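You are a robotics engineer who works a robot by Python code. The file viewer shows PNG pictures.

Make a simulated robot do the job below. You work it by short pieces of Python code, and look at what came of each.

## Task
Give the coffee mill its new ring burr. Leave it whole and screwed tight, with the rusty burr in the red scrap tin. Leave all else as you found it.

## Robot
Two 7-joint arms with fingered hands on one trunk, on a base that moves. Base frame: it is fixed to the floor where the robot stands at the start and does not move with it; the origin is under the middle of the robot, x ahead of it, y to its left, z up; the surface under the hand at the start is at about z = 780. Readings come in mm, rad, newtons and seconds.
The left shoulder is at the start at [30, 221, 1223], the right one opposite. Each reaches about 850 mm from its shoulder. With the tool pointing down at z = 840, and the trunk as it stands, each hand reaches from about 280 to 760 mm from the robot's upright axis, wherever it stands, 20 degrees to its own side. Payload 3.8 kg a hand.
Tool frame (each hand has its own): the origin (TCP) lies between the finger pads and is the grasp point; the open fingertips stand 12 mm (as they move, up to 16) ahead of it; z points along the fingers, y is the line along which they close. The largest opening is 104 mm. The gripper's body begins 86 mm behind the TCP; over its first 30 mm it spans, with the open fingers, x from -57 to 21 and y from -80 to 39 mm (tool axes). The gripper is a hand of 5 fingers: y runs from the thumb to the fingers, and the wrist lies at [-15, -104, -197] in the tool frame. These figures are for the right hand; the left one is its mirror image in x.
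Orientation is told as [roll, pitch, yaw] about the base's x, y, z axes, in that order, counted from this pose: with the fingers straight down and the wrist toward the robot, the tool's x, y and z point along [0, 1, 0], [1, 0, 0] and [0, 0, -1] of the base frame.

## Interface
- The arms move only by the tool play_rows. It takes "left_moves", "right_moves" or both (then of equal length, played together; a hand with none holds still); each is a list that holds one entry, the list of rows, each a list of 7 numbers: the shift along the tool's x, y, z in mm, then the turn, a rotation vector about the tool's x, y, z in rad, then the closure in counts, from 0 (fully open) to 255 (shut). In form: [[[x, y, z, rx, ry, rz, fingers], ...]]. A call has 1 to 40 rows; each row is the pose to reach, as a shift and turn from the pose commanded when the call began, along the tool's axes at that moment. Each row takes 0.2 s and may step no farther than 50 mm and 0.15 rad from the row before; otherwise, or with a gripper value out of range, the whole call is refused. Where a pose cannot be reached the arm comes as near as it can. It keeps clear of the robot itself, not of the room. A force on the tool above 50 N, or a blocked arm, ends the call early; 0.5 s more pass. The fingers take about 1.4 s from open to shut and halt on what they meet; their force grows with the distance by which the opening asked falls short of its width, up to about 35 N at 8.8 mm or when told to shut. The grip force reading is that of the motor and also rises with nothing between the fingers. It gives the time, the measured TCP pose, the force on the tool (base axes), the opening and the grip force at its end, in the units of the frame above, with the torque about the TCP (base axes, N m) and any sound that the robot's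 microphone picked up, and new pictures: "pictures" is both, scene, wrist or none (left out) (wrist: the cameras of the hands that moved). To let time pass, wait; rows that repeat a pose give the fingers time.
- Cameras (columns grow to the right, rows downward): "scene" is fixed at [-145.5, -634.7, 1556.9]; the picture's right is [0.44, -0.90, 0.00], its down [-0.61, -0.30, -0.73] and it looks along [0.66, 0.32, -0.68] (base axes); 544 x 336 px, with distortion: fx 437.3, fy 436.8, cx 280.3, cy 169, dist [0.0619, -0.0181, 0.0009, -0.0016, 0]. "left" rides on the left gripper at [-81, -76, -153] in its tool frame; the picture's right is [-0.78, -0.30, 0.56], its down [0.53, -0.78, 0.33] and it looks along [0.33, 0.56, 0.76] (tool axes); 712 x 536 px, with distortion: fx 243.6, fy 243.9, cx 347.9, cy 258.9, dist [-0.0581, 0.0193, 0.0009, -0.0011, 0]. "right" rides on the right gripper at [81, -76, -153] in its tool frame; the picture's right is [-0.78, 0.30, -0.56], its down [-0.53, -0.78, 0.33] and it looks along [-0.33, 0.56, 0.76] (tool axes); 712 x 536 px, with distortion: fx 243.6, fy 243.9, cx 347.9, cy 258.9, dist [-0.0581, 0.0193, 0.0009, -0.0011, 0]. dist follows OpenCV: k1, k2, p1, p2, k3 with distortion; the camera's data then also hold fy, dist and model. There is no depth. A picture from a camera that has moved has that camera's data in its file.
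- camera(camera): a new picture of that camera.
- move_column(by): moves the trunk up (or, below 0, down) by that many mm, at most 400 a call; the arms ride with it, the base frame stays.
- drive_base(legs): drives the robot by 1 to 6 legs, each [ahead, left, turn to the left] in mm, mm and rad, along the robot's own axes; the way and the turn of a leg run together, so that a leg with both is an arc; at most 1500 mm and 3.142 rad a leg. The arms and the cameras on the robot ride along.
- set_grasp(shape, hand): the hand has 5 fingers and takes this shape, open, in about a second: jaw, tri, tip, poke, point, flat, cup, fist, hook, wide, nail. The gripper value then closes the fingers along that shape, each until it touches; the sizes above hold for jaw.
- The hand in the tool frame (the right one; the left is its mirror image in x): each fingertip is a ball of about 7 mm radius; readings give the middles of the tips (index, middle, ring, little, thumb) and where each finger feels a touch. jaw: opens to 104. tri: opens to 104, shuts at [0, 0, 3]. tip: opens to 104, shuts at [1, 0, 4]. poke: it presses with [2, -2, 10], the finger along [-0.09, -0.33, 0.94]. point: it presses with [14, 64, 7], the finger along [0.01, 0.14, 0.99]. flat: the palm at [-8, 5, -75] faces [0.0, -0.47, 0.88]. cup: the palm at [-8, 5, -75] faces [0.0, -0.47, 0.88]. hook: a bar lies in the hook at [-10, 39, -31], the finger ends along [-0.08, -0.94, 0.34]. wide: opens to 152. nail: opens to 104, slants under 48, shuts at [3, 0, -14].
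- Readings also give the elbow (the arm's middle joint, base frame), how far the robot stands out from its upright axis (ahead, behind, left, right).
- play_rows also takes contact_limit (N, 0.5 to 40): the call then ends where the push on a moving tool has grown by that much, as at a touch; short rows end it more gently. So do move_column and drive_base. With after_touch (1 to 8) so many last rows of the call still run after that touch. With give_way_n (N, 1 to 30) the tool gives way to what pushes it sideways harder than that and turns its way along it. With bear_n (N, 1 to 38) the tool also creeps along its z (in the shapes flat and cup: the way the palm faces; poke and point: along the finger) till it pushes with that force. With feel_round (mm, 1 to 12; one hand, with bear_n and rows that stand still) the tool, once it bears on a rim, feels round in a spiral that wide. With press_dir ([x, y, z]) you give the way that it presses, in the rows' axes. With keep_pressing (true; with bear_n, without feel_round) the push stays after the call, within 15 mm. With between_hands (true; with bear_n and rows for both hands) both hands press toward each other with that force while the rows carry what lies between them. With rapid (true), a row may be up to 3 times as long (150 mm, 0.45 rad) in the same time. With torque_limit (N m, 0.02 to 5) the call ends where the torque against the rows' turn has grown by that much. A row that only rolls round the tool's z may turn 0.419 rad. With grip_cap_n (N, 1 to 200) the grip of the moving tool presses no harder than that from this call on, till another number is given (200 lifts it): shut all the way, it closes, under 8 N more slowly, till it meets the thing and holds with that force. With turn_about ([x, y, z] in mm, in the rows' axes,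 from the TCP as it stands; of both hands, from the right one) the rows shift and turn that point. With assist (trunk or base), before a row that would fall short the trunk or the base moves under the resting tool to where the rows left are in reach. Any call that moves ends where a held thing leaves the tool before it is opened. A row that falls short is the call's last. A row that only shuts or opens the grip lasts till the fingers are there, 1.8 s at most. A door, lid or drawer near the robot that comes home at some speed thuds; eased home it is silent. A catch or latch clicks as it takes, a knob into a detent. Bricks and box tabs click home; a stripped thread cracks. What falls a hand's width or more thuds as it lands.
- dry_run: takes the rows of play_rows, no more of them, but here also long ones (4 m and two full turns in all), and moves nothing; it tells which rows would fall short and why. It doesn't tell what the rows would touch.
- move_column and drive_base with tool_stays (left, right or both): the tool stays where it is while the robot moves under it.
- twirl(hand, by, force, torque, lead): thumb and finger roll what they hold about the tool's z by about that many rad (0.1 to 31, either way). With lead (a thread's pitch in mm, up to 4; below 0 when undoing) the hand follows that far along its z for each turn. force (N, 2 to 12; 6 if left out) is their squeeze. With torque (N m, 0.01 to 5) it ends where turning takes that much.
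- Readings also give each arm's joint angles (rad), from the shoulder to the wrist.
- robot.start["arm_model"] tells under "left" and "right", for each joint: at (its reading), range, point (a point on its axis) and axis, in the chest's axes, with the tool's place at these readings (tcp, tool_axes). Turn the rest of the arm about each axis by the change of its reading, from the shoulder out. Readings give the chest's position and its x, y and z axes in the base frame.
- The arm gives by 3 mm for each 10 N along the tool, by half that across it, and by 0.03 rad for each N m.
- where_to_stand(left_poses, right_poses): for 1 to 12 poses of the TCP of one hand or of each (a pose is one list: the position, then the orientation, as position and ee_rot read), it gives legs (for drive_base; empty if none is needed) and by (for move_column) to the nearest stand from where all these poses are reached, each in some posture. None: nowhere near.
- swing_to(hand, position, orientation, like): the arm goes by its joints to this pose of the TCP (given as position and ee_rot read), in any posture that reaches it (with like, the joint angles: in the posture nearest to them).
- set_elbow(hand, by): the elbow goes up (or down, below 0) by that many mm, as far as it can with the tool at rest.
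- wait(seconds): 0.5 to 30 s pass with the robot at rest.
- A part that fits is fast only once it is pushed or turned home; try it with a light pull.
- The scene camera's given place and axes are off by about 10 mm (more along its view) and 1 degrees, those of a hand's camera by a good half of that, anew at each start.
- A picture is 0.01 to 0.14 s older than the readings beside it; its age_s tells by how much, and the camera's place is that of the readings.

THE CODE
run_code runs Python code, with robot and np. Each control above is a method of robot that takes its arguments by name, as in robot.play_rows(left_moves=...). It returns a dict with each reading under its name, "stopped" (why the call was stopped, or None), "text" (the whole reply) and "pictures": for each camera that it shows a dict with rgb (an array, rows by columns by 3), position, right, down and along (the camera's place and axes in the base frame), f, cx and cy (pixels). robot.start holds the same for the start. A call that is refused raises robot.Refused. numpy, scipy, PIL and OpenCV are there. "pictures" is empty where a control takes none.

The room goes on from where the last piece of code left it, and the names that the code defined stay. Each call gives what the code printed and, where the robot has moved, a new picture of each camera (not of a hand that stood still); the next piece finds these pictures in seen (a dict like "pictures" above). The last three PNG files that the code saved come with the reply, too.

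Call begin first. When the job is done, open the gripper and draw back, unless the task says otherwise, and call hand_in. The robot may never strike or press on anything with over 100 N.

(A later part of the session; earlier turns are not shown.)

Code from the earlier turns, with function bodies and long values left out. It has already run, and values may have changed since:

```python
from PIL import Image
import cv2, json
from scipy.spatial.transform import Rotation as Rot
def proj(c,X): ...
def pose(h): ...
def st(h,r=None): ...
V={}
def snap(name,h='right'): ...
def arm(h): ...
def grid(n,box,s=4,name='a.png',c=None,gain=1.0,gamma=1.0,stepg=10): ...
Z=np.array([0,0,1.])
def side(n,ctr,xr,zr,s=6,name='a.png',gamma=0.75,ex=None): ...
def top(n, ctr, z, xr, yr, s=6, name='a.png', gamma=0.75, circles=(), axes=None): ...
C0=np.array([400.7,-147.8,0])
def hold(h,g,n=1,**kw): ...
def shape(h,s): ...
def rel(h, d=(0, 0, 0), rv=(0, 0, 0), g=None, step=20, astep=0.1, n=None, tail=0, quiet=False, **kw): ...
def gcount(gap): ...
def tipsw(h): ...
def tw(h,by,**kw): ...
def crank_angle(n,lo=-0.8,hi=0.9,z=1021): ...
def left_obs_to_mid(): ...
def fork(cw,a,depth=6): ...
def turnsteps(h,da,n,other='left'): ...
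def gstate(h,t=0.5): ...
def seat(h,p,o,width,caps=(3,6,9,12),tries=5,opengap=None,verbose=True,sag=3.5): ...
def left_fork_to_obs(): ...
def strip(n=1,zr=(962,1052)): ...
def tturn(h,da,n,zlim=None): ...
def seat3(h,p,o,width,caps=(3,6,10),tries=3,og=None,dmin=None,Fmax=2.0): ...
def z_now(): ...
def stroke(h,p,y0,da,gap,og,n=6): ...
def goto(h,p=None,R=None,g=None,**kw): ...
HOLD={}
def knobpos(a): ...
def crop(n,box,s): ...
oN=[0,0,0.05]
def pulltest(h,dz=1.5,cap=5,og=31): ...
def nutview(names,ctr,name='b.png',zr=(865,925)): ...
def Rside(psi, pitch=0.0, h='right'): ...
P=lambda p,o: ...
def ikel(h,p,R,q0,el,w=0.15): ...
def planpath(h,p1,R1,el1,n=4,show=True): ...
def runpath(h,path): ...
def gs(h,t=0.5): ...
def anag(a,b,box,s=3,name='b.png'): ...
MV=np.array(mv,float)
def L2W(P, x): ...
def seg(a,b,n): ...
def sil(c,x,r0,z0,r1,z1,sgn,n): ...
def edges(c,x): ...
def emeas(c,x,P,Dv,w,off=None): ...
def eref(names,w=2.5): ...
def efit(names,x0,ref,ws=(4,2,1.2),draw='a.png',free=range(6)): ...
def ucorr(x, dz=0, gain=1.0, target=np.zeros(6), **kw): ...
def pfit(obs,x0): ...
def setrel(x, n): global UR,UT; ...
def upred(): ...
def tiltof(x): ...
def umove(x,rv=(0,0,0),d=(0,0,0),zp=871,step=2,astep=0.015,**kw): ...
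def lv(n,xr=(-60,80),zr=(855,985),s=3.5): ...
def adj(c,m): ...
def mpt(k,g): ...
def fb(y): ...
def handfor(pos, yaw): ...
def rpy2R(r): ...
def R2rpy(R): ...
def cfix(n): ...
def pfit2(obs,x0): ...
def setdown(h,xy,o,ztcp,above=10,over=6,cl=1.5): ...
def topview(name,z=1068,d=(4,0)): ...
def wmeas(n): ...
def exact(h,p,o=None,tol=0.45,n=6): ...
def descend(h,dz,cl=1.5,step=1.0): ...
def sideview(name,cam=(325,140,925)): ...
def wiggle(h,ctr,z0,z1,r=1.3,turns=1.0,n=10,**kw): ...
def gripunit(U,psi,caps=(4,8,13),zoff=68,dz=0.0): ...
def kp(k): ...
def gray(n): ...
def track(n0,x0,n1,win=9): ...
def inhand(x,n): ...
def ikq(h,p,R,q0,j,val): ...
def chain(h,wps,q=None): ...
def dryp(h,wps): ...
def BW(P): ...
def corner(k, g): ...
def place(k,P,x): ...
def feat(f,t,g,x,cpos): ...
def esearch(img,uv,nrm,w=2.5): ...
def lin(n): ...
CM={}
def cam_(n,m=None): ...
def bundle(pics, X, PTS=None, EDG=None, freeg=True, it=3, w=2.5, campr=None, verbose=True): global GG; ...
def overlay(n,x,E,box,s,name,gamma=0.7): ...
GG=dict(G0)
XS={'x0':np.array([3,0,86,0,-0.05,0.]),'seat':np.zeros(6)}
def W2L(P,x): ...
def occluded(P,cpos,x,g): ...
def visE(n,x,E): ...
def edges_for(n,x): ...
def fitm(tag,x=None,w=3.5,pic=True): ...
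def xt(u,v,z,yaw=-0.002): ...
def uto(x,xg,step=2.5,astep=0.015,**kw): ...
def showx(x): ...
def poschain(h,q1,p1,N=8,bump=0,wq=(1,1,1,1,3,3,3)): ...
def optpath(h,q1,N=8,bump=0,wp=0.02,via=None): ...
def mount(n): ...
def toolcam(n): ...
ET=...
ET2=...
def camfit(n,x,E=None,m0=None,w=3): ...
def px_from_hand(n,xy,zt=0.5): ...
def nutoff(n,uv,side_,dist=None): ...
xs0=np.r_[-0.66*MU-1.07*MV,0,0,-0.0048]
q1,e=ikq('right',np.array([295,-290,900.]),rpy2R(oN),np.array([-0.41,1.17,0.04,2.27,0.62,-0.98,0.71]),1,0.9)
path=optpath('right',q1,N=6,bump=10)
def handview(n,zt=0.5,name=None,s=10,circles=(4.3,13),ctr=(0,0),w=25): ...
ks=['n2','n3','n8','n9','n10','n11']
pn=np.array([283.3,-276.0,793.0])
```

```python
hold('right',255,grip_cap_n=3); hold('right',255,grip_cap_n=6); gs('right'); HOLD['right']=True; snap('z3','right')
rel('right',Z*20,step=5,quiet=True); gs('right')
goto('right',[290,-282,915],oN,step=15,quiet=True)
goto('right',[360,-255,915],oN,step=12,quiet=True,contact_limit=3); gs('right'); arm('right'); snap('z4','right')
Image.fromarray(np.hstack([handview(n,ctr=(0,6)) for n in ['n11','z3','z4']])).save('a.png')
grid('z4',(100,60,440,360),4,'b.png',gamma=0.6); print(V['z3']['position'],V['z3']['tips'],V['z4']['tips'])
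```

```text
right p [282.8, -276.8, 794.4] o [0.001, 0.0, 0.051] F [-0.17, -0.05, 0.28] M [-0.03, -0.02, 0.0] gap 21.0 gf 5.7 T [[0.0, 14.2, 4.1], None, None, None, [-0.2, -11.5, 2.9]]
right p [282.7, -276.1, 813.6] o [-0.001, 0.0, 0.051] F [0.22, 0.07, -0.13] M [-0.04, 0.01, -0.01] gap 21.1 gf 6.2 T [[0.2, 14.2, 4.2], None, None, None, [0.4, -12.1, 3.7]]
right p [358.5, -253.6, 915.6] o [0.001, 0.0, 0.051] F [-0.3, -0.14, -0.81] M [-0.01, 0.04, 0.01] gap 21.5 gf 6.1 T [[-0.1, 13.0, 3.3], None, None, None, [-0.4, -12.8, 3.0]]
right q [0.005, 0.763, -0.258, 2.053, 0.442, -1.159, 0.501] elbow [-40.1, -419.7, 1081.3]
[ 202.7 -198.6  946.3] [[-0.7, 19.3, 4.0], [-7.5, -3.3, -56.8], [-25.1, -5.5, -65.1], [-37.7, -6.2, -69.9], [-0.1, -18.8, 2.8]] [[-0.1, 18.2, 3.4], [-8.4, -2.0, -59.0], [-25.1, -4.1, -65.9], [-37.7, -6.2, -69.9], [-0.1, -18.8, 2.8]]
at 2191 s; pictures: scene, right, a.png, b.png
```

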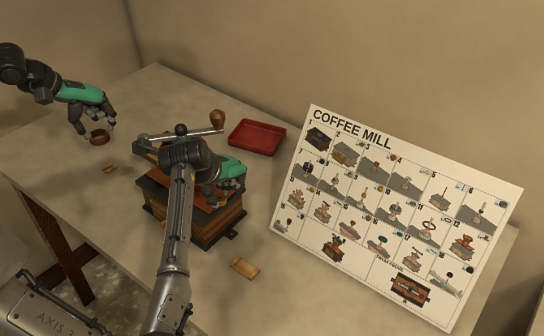

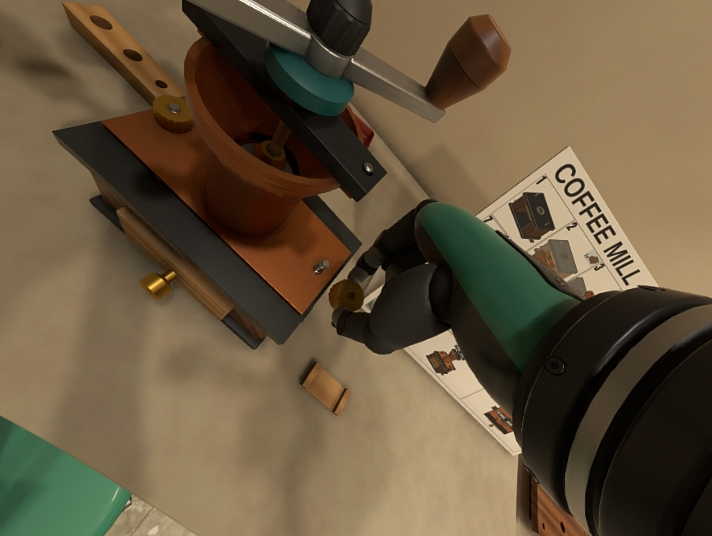

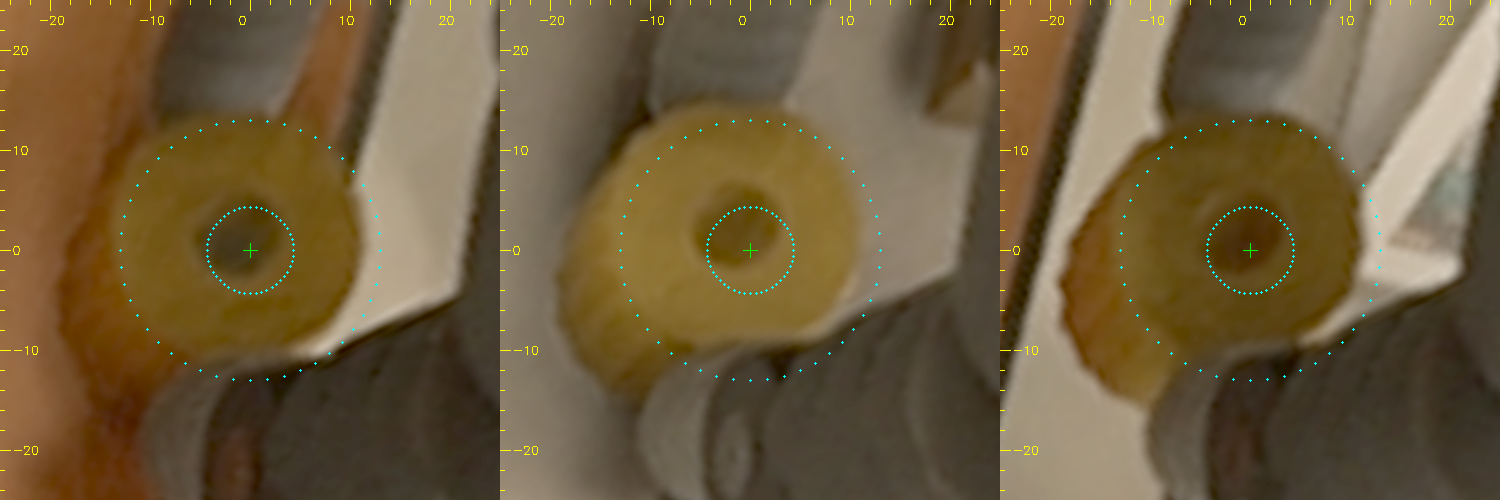

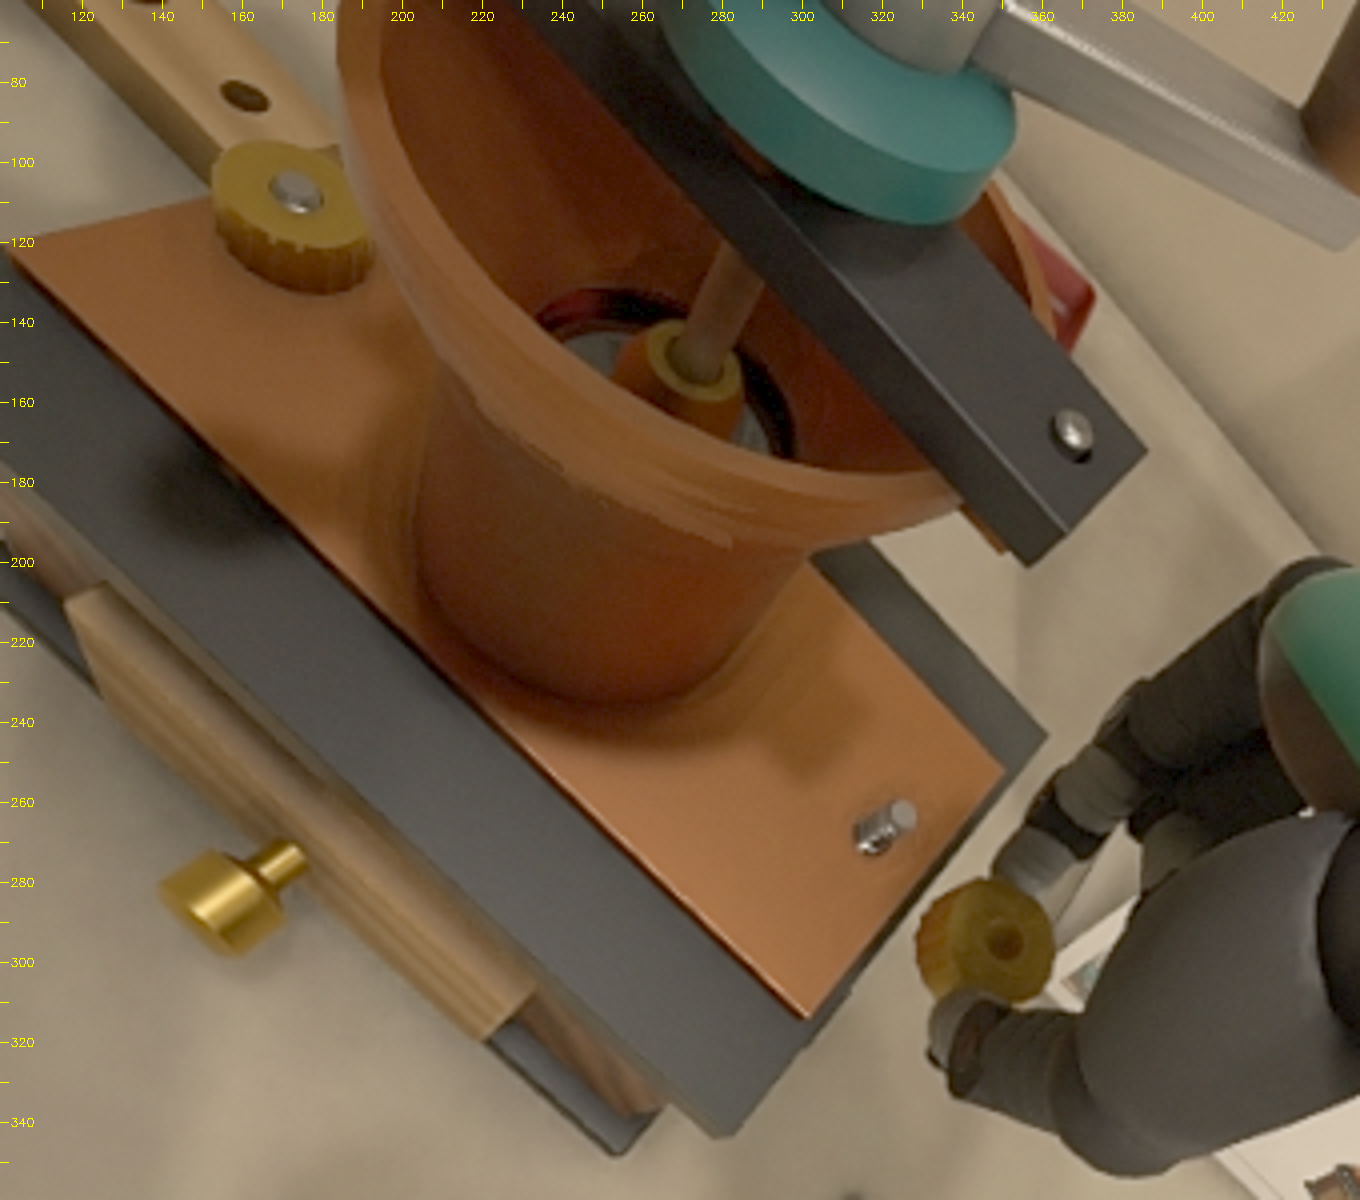

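```python
def mirror(E): 
    sw=lambda k:k.replace('L','#').replace('R','L').replace('#','R')
    return [(tuple(sw(k) for k in f),t) for f,t in E]
ETR=mirror(ET); ETR2=mirror(ET2)
c=camfit('z4',XS['seat'],E=ETR,m0=CM['x9r'],w=3); print(CM['z4'],proj(c,BW(corner('sR',GG)))-np.array([100+901/4-.5,60+815/4-.5]))
uvn=np.array([100+1004/4-.5,60+942/4-.5]); print(uvn,px_from_hand('z4',(-1.0,7.3)))
for n,xy in (('n2',(-3,7)),('n8',(-0.4,7.9)),('n11',(-1.3,7.4))):
    camfit(n,xs0,E=ETR2,m0=CM['z4']); nutoff(n,px_from_hand(n,xy),-1); print(V[n]['position'])
oN2=R2rpy(Rot.from_rotvec(np.cross(Z,-MV)*0.012).as_matrix()@rpy2R(oN)); print(oN2)
r=goto('right',[384,-230.5,909],oN2,step=5,quiet=True,contact_limit=2); gs('right'); snap('z5','right')
camfit('z5',XS['seat'],E=ETR2,m0=CM['z4']); nutoff('z5',uvn,-1); print(V['z5']['position'],V['z5']['tips'])
overlay('z5',XS['seat'],ETR2,(60,100,420,400),4,'b.png',.6);
```

```text
[  2.473   1.877   1.803   5.09  -10.434   7.435] [-0.338  0.654]
[350.5 295. ] [350.474 295.361]
n2 cam [ 297.1 -159.9 1044.2] tcp z 892.7 closest: dist 191.4 z 889.1 miss [-0.19 -0.23]
[ 302.  -152.4 1044.8]
n8 cam [ 298.5 -160.3 1044.4] tcp z 891.9 closest: dist 188.0 z 892.4 miss [-0.79 -0.93]
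[ 303.7 -152.7 1045.4]
n11 cam [ 297.3 -159.8 1047.8] tcp z 896.9 closest: dist 189.4 z 895.1 miss [-0.14 -0.17]
[ 302.5 -153.4 1048.8]
[ 0.012 -0.003  0.05 ]
right p [385.8, -230.1, 908.3] o [0.004, -0.009, 0.049] F [-0.18, 0.03, -0.28] M [-0.01, 0.02, -0.01] gap 21.5 gf 6.4 T [[-0.3, 13.2, 5.1], None, None, None, [0.6, -12.9, 3.1]]
z5 cam [ 298.3 -160.6 1060.7] tcp z 908.3 closest: dist 187.3 z 909.6 miss [-0.02 -0.02]
[ 302.6 -153.  1060.7] [[-0.1, 18.2, 3.4], [-8.4, -2.0, -59.0], [-25.1, -4.1, -65.9], [-37.7, -6.2, -69.9], [-0.1, -18.8, 2.8]]
at 2194 s; pictures: scene, right, b.png
```

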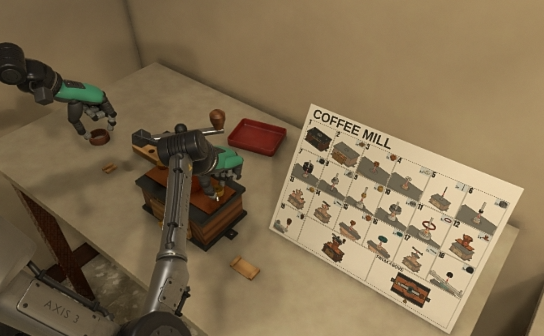

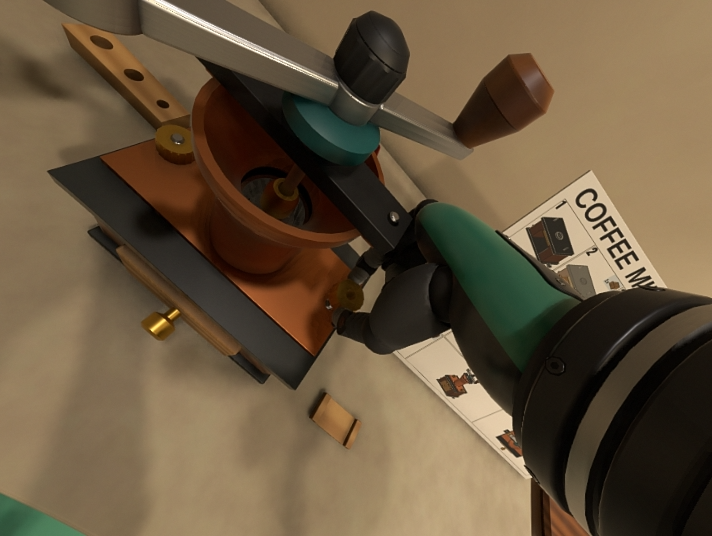

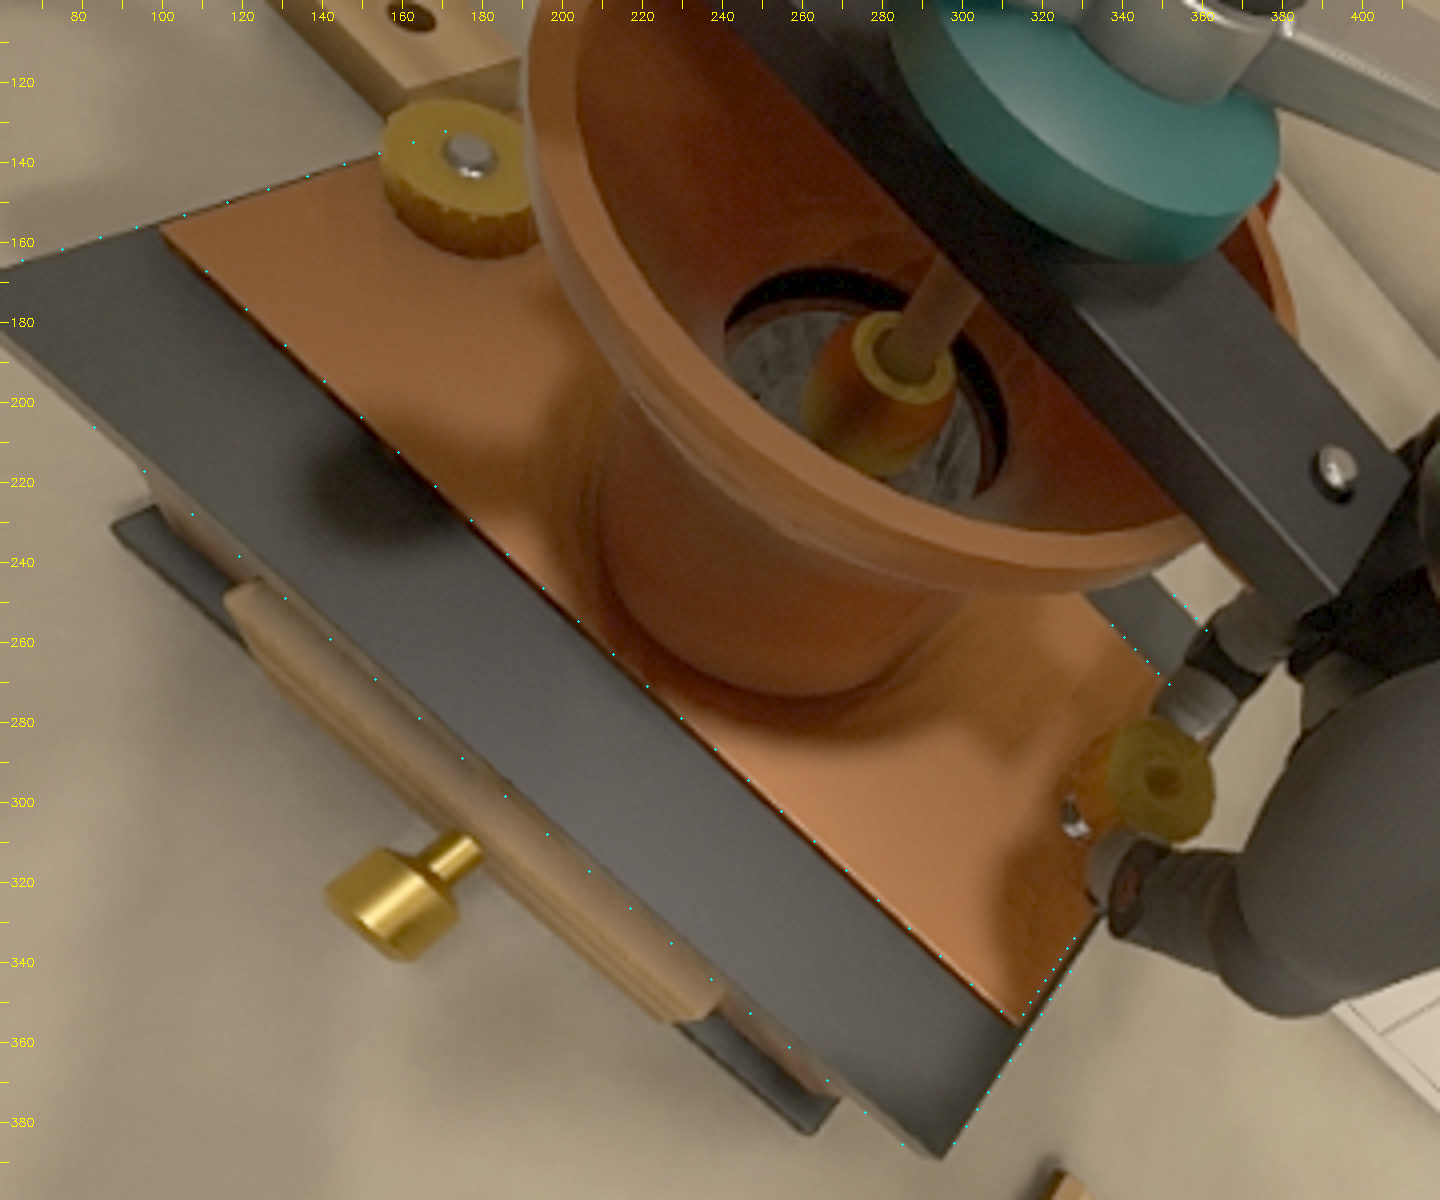

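```python
for i in range(3):
    off=nutoff('z5',uvn,-1,dist=189.6)
    if np.linalg.norm(off)<0.6: break
    rel('right',[-off[0]*.9,-off[1]*.9,-0.6],quiet=True); gs('right'); snap('z5','right'); camfit('z5',XS['seat'],E=ETR2,m0=CM['z4'])
r=rel('right',-Z*7,step=0.6,quiet=True,contact_limit=1.2); print(r['stopped']); gs('right'); snap('z6','right')
Image.fromarray(np.hstack([handview(n,ctr=(0,6)) for n in ['n11','z5','z6']])).save('a.png')
camfit('z6',XS['seat'],E=ETR2,m0=CM['z4']); nutoff('z6',uvn,-1,dist=189.6)
```

```text
z5 cam [ 298.3 -160.6 1060.7] tcp z 908.3 closest: dist 187.3 z 909.6 miss [-0.02 -0.02]
   at dist 189.6 offset [ 1.01 -0.87] z 907.8
right p [383.5, -231.8, 908.0] o [0.004, -0.009, 0.049] F [0.06, 0.05, -0.73] M [0.0, 0.02, 0.0] gap 21.5 gf 6.1 T [[0.0, 13.0, 4.3], None, None, None, [-0.5, -12.8, 3.5]]
z5 cam [ 297.2 -160.  1060. ] tcp z 908.0 closest: dist 189.0 z 907.7 miss [-0.62 -0.74]
   at dist 189.6 offset [-0.33 -0.98] z 907.2
right p [384.2, -230.2, 907.4] o [0.004, -0.009, 0.049] F [-0.3, -0.75, -0.17] M [0.06, -0.01, 0.0] gap 21.5 gf 5.2 T [[0.5, 13.0, 4.2], None, None, None, [0.1, -13.2, 3.3]]
z5 cam [ 297.6 -159.7 1059.8] tcp z 907.4 closest: dist 189.6 z 906.7 miss [-0.02 -0.03]
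   at dist 189.6 offset [-0.03 -0.02] z 906.7
stopped in row 3 (right hand): the force on the tool changed by as much as was asked; the commanded pose now lies on the row's line, as far along as the tool got
right p [385.0, -229.7, 905.9] o [0.005, -0.007, 0.049] F [0.26, -0.57, 0.64] M [0.08, 0.03, -0.03] gap 21.5 gf 5.9 T [[-0.5, 13.4, 4.0], None, None, None, [0.7, -13.1, 2.9]]
z6 cam [ 297.8 -160.  1058.9] tcp z 905.9 closest: dist 189.1 z 906.2 miss [0.23 0.28]
   at dist 189.6 offset [0.47 0.08] z 905.8
at 2197 s; pictures: scene, a.png
```

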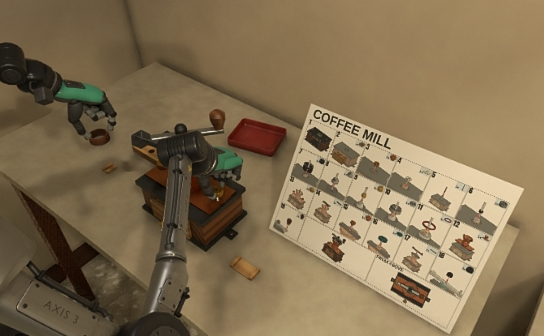

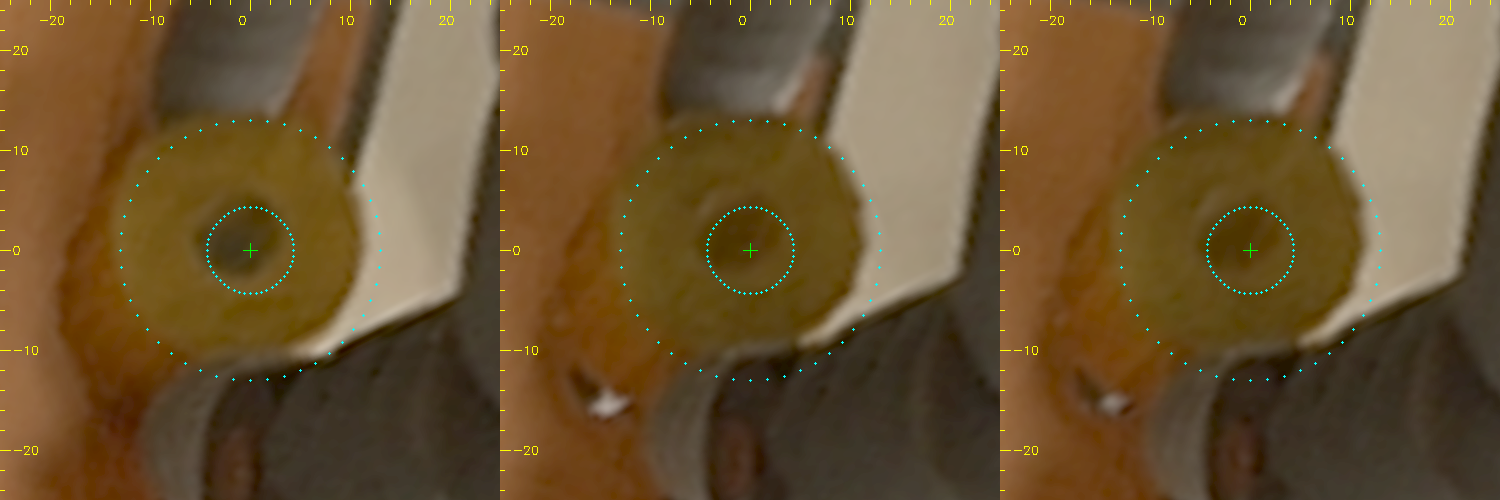

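```python
rel('right',Z*0.8,np.cross(Z,-MV)*0.024,quiet=True,astep=0.008); gs('right')
for i in range(3):
    snap('z7','right'); camfit('z7',XS['seat'],E=ETR2,m0=CM['z4']); off=nutoff('z7',uvn,-1,dist=189.6)
    if np.linalg.norm(off)<0.6: break
    rel('right',[-off[0]*.9,-off[1]*.9,0],quiet=True); gs('right')
r=rel('right',-Z*7,step=0.6,quiet=True,contact_limit=1.4); print(r['stopped']); gs('right'); snap('z8','right')
Image.fromarray(np.hstack([handview(n,ctr=(0,6)) for n in ['n11','z7','z8']])).save('a.png')
camfit('z8',XS['seat'],E=ETR2,m0=CM['z4']); nutoff('z8',uvn,-1,dist=189.6)
```

```text
right p [383.4, -229.5, 908.7] o [0.032, -0.01, 0.05] F [-0.2, 0.4, -0.54] M [-0.03, 0.01, -0.03] gap 21.5 gf 5.2 T [[0.6, 12.9, 3.9], None, None, None, [0.2, -13.0, 3.6]]
z7 cam [ 296.8 -163.1 1061.1] tcp z 908.7 closest: dist 190.3 z 906.0 miss [0.33 0.42]
   at dist 189.6 offset [-0.01  0.69] z 906.6
right p [384.3, -232.0, 907.4] o [0.032, -0.01, 0.05] F [-0.27, -0.47, -0.67] M [-0.03, 0.0, -0.02] gap 21.5 gf 6.3 T [[0.2, 13.2, 3.5], None, None, None, [0.1, -12.4, 3.0]]
z7 cam [ 297.4 -164.2 1060.6] tcp z 907.4 closest: dist 188.4 z 907.1 miss [0.14 0.18]
   at dist 189.6 offset [ 0.71 -0.26] z 906.1
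right p [384.0, -229.5, 907.3] o [0.033, -0.01, 0.05] F [0.02, -0.4, -0.46] M [0.0, -0.03, 0.0] gap 21.5 gf 6.4 T [[-0.1, 13.2, 3.7], None, None, None, [-0.6, -13.2, 2.7]]
z7 cam [ 296.4 -163.3 1061. ] tcp z 907.3 closest: dist 190.5 z 905.8 miss [0.01 0.01]
   at dist 189.6 offset [-0.42  0.34] z 906.6
None
right p [384.0, -229.4, 900.2] o [0.032, -0.012, 0.05] F [0.05, 0.1, -0.66] M [-0.02, 0.04, -0.01] gap 21.5 gf 5.9 T [[0.2, 12.9, 4.5], None, None, None, [-0.3, -13.1, 2.7]]
z8 cam [ 296.9 -164.3 1054.3] tcp z 900.2 closest: dist 189.3 z 899.8 miss [-0.05 -0.07]
   at dist 189.6 offset [ 0.06 -0.16] z 899.6
at 2204 s; pictures: scene, right, a.png
```

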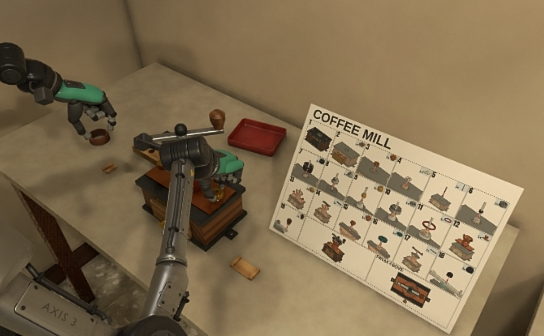

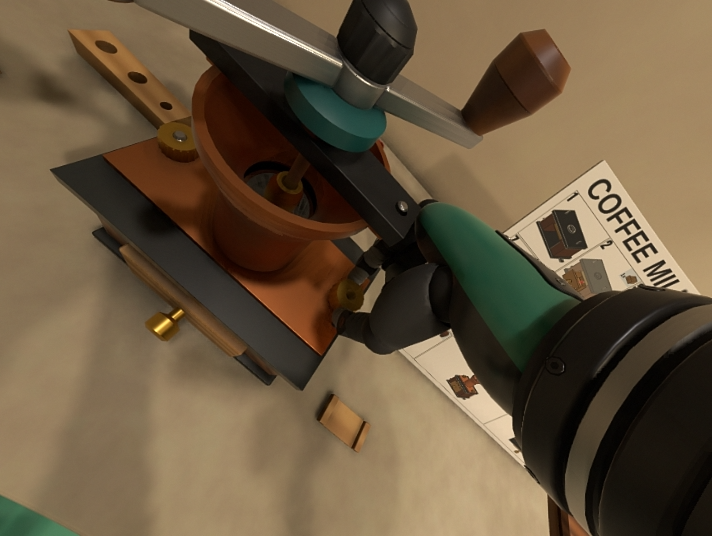

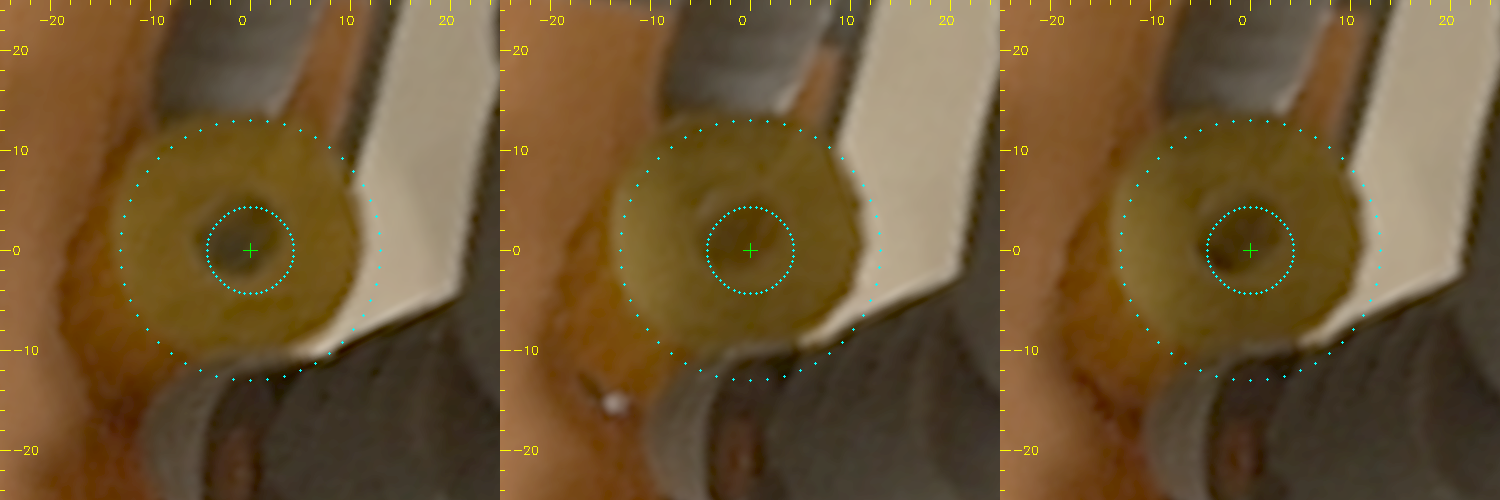

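```python
r=rel('right',-Z*6.2,np.cross(Z,MV)*0.008,step=0.6,quiet=True,contact_limit=1.6); print(r['stopped']); gs('right'); snap('z9','right')
HOLD['right']=False
hold('right',gcount(30),grip_cap_n=200); gs('right'); snap('z10','right')
p,_=pose('right'); rel('right',[0,0,892.8-p[2]],quiet=True,contact_limit=2); gs('right')
r=tw('right',6.5,force=7); gs('right'); snap('z11','right')
Image.fromarray(np.hstack([handview(n,ctr=(0,6),s=8) for n in ['z9','z10','z11','n3']])).save('a.png')
```

```text
stopped in row 11 (right hand): the force on the tool changed by as much as was asked; the commanded pose now lies on the row's line, as far along as the tool got
right p [382.5, -230.6, 895.5] o [0.022, -0.007, 0.052] F [0.54, -0.35, -2.02] M [0.01, -0.02, -0.02] gap 21.6 gf 6.2 T [[-1.0, 13.4, 4.0], None, None, None, [-0.2, -13.2, 3.3]]
right p [383.9, -231.0, 896.1] o [0.022, -0.007, 0.052] F [-0.03, 0.03, -0.05] M [0.05, 0.03, -0.01] gap 28.3 gf 0.0 T []
right p [383.1, -230.3, 891.9] o [0.022, -0.007, 0.049] F [0.8, -0.5, -0.18] M [0.05, 0.02, -0.01] gap 28.3 gf 0.1 T []
right pos [ 383.5 -230.4  891.8] rot [0.022, -0.007, 0.049] F [0.0, -0.1, 0.4] M [0.06, 0.02, 0.0] gap 21.7 gf 0.1 stop: None
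  | fingers rolled: 6.597 / strokes: 10
  tips [8.2, 20.7, 5.5] [-7.7, -20.1, 4.1] []
right p [383.5, -230.3, 891.9] o [0.022, -0.007, 0.049] F [0.49, -0.16, 0.29] M [0.05, 0.06, -0.01] gap 31.4 gf 0.1 T []
at 2234 s; pictures: scene, right, a.png
```

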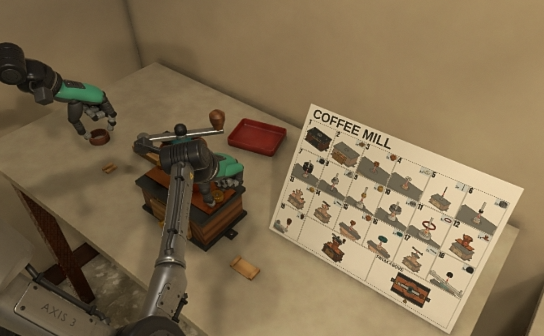

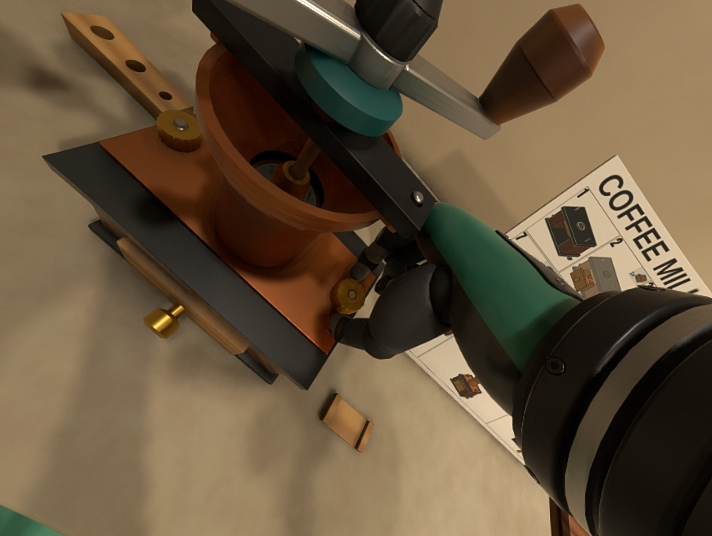

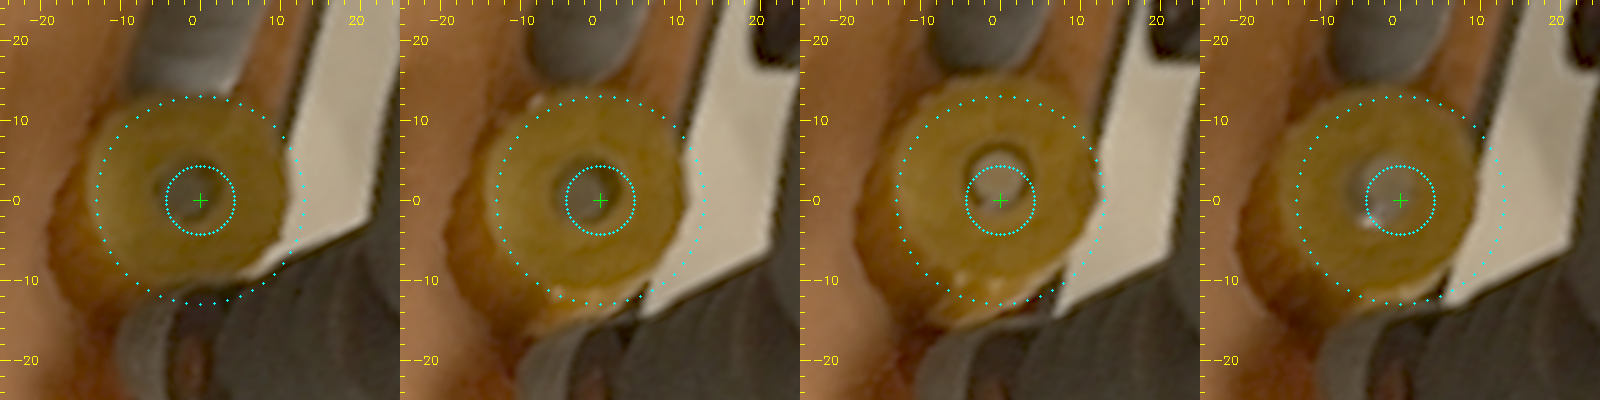

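```python
rel('right',[0.3,0,0.8],np.cross(Z,-MV)*0.012,quiet=True); gs('right')
r=tw('right',6.0,force=7); gs('right'); snap('z12','right')
if not r['stopped']: r=tw('right',3.5,force=7); gs('right')
snap('z13','right')
Image.fromarray(np.hstack([handview(n,ctr=(0,6),s=8) for n in ['z11','z12','z13','n3']])).save('a.png')
```

```text
right p [383.5, -229.0, 892.3] o [0.033, -0.011, 0.052] F [0.24, 0.77, 0.28] M [0.0, -0.01, 0.04] gap 23.2 gf 10.2 T [[0.2, 14.5, 3.0], None, None, None, [-0.1, -12.9, 2.5]]
right pos [ 383.3 -230.8  893.6] rot [0.033, -0.011, 0.049] F [0.4, -0.4, 0.0] M [-0.01, 0.02, 0.02] gap 32.4 gf 0.2 stop: None
  | fingers rolled: 5.969 / strokes: 8
  tips [5.4, 22.5, 4.1] [-4.3, -22.1, 3.1] []
right p [383.4, -230.8, 893.7] o [0.033, -0.011, 0.049] F [0.04, 0.41, 0.11] M [-0.03, 0.02, 0.0] gap 32.8 gf 0.0 T []
right pos [ 383.1 -230.5  893.1] rot [0.035, -0.009, 0.046] F [0.8, 0.0, 0.2] M [0.02, 0.05, 0.01] gap 33.2 gf 0.1 stop: it turns too hard, or the strokes slip, at about 0.20 N m
  | fingers rolled: 3.281 / strokes: 5 / stopped: it turns too hard, or the strokes slip, at about 0.20 N m
  tips [4.2, 21.4, 4.1] [-3.1, -23.4, 4.1] []
right p [383.2, -230.3, 893.1] o [0.035, -0.009, 0.046] F [0.04, -0.09, 0.15] M [-0.03, -0.02, 0.02] gap 32.9 gf 0.0 T []
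at 2266 s; pictures: scene, a.png
```

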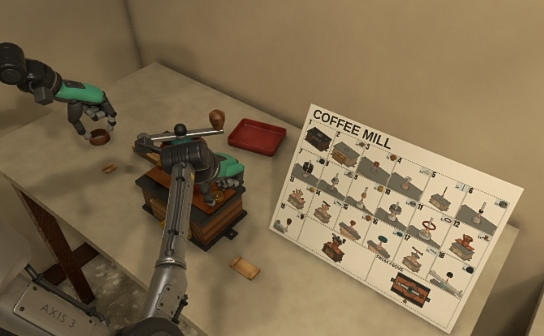

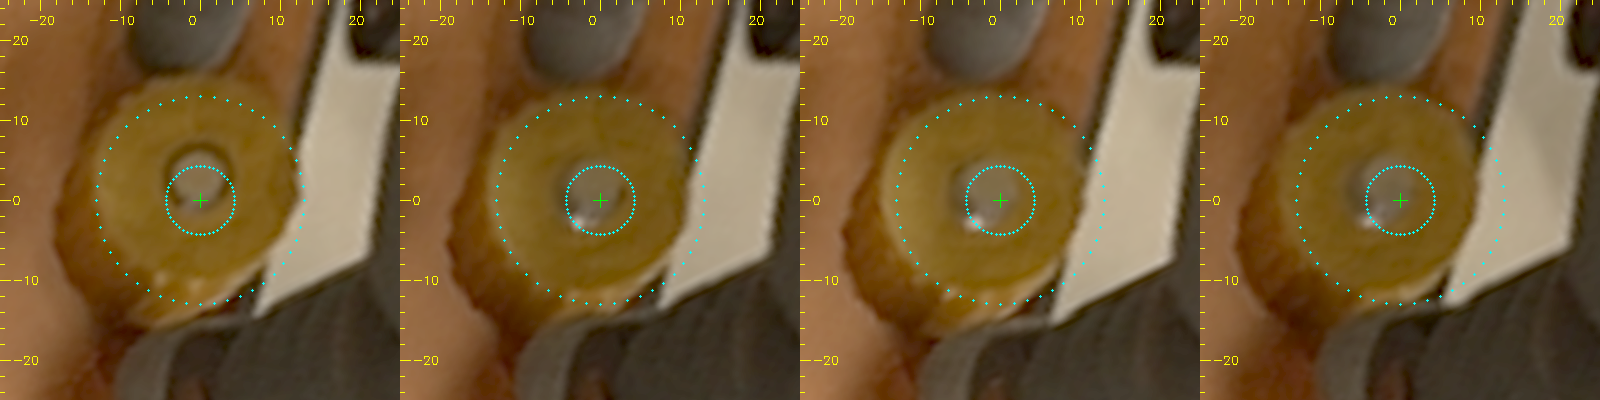

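```python
r=tw('right',1.2,force=7); gs('right'); snap('z14','right')
Image.fromarray(np.hstack([handview(n,ctr=(0,6),s=10) for n in ['z13','z14','n3']])).save('a.png')
print([l for l in r['text'].split('\n') if not l.startswith(('left_','right_','chest','robot','stands','trunk'))])
```

```text
right pos [ 383.1 -230.1  892.8] rot [0.035, -0.009, 0.046] F [-0.5, -1.1, 0.2] M [0.02, -0.02, 0.01] gap 33.5 gf 0.1 stop: it turns too hard, or the strokes slip, at about 0.23 N m
  | fingers rolled: 0.96 / strokes: 2 / stopped: it turns too hard, or the strokes slip, at about 0.23 N m
  tips [2.8, 21.8, 4.1] [-1.8, -22.9, 2.1] []
right p [382.9, -230.2, 893.8] o [0.035, -0.009, 0.046] F [0.09, 0.06, -0.21] M [-0.02, -0.05, -0.01] gap 29.5 gf 0.1 T []
['time_s: 2273.2', 'fingers rolled: 0.96', 'strokes: 2', 'stopped: it turns too hard, or the strokes slip, at about 0.23 N m']
at 2274 s; pictures: scene, right, a.png
```

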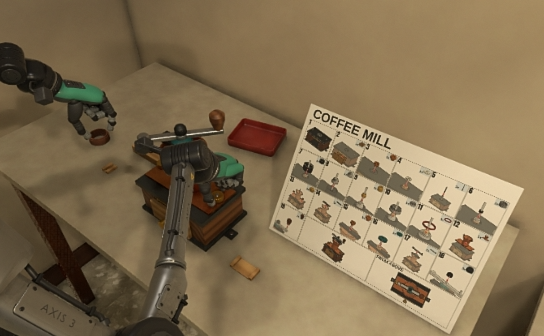

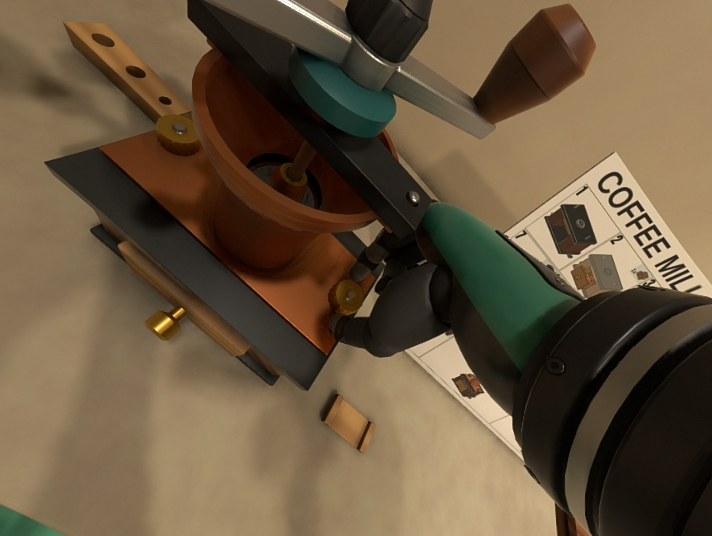

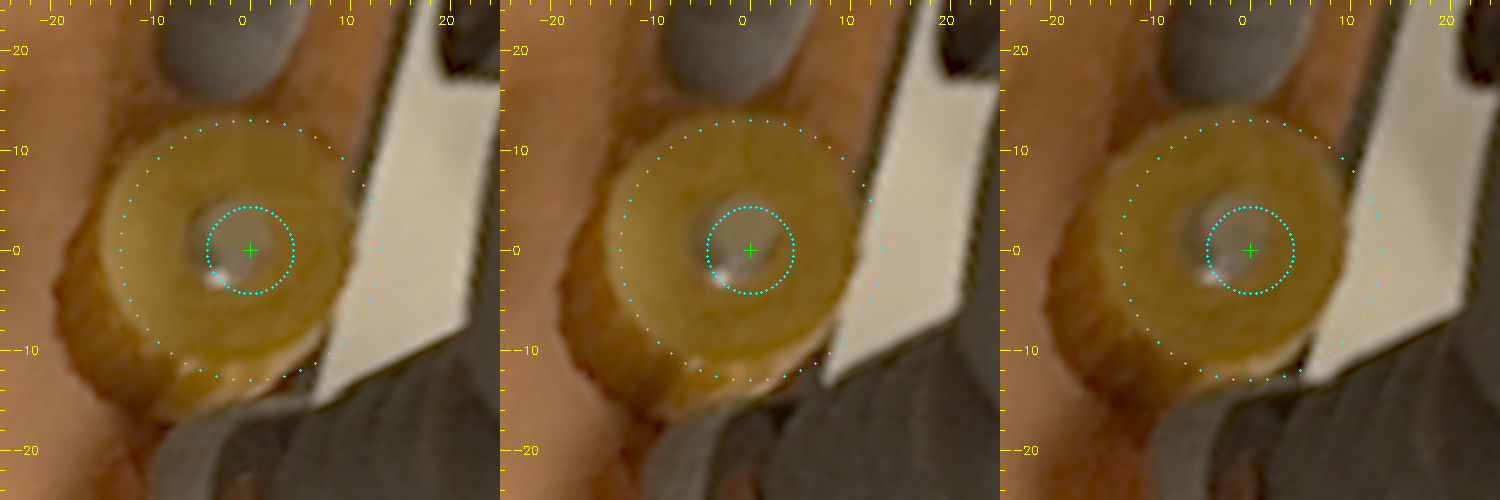

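```python
hold('right',gcount(36)); rel('right',Z*15-MV*2,step=3,quiet=True,contact_limit=3); gs('right')
goto('right',[362,-260,914],oN,step=6,quiet=True,contact_limit=3)
goto('right',[330,-300,950],oN,step=15,quiet=True); st('right'); arm('right')
ks=['o1','al','pre','t1','b0l','b1l','b2l','s0l','k1l','y4']
ims=[]
for k in ks:
    a=side(k,C0,(-35,35),(985,1050),s=5,name=None,gamma=0.55); cv2.putText(a,k,(150,315),0,0.7,(255,255,255),2); ims.append(a)
Image.fromarray(np.vstack([np.hstack(ims[:5]),np.hstack(ims[5:])])).save('a.png')
ks=['prer','t2','b0r','b1r','b2r','t3']
ims=[]
for k in ks:
    a=np.array(Image.fromarray(np.asarray(V[k]['rgb']).astype(np.uint8)).crop((130,130,560,470)).resize((516,408))); cv2.putText(a,k,(10,30),0,0.7,(255,255,255),2); ims.append(a)
Image.fromarray(np.vstack([np.hstack(ims[:3]),np.hstack(ims[3:])])).save('b.png')
```

```text
right p [383.2, -231.0, 908.8] o [0.035, -0.009, 0.046] F [0.16, -0.03, -0.05] M [0.03, -0.01, 0.0] gap 33.9 gf 0.1 T []
right pos [ 328.7 -299.8  949.9] rot [-0.001, 0.006, 0.045] F [-0.9, -0.3, -0.6] M [0.02, 0.0, 0.0] gap 34.3 gf 0.0 stop: None
right q [-0.197, 0.916, -0.016, 2.183, 0.607, -1.15, 0.483] elbow [-73.6, -452.9, 1116.5]
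at 2280 s; pictures: scene, right, a.png, b.png
```

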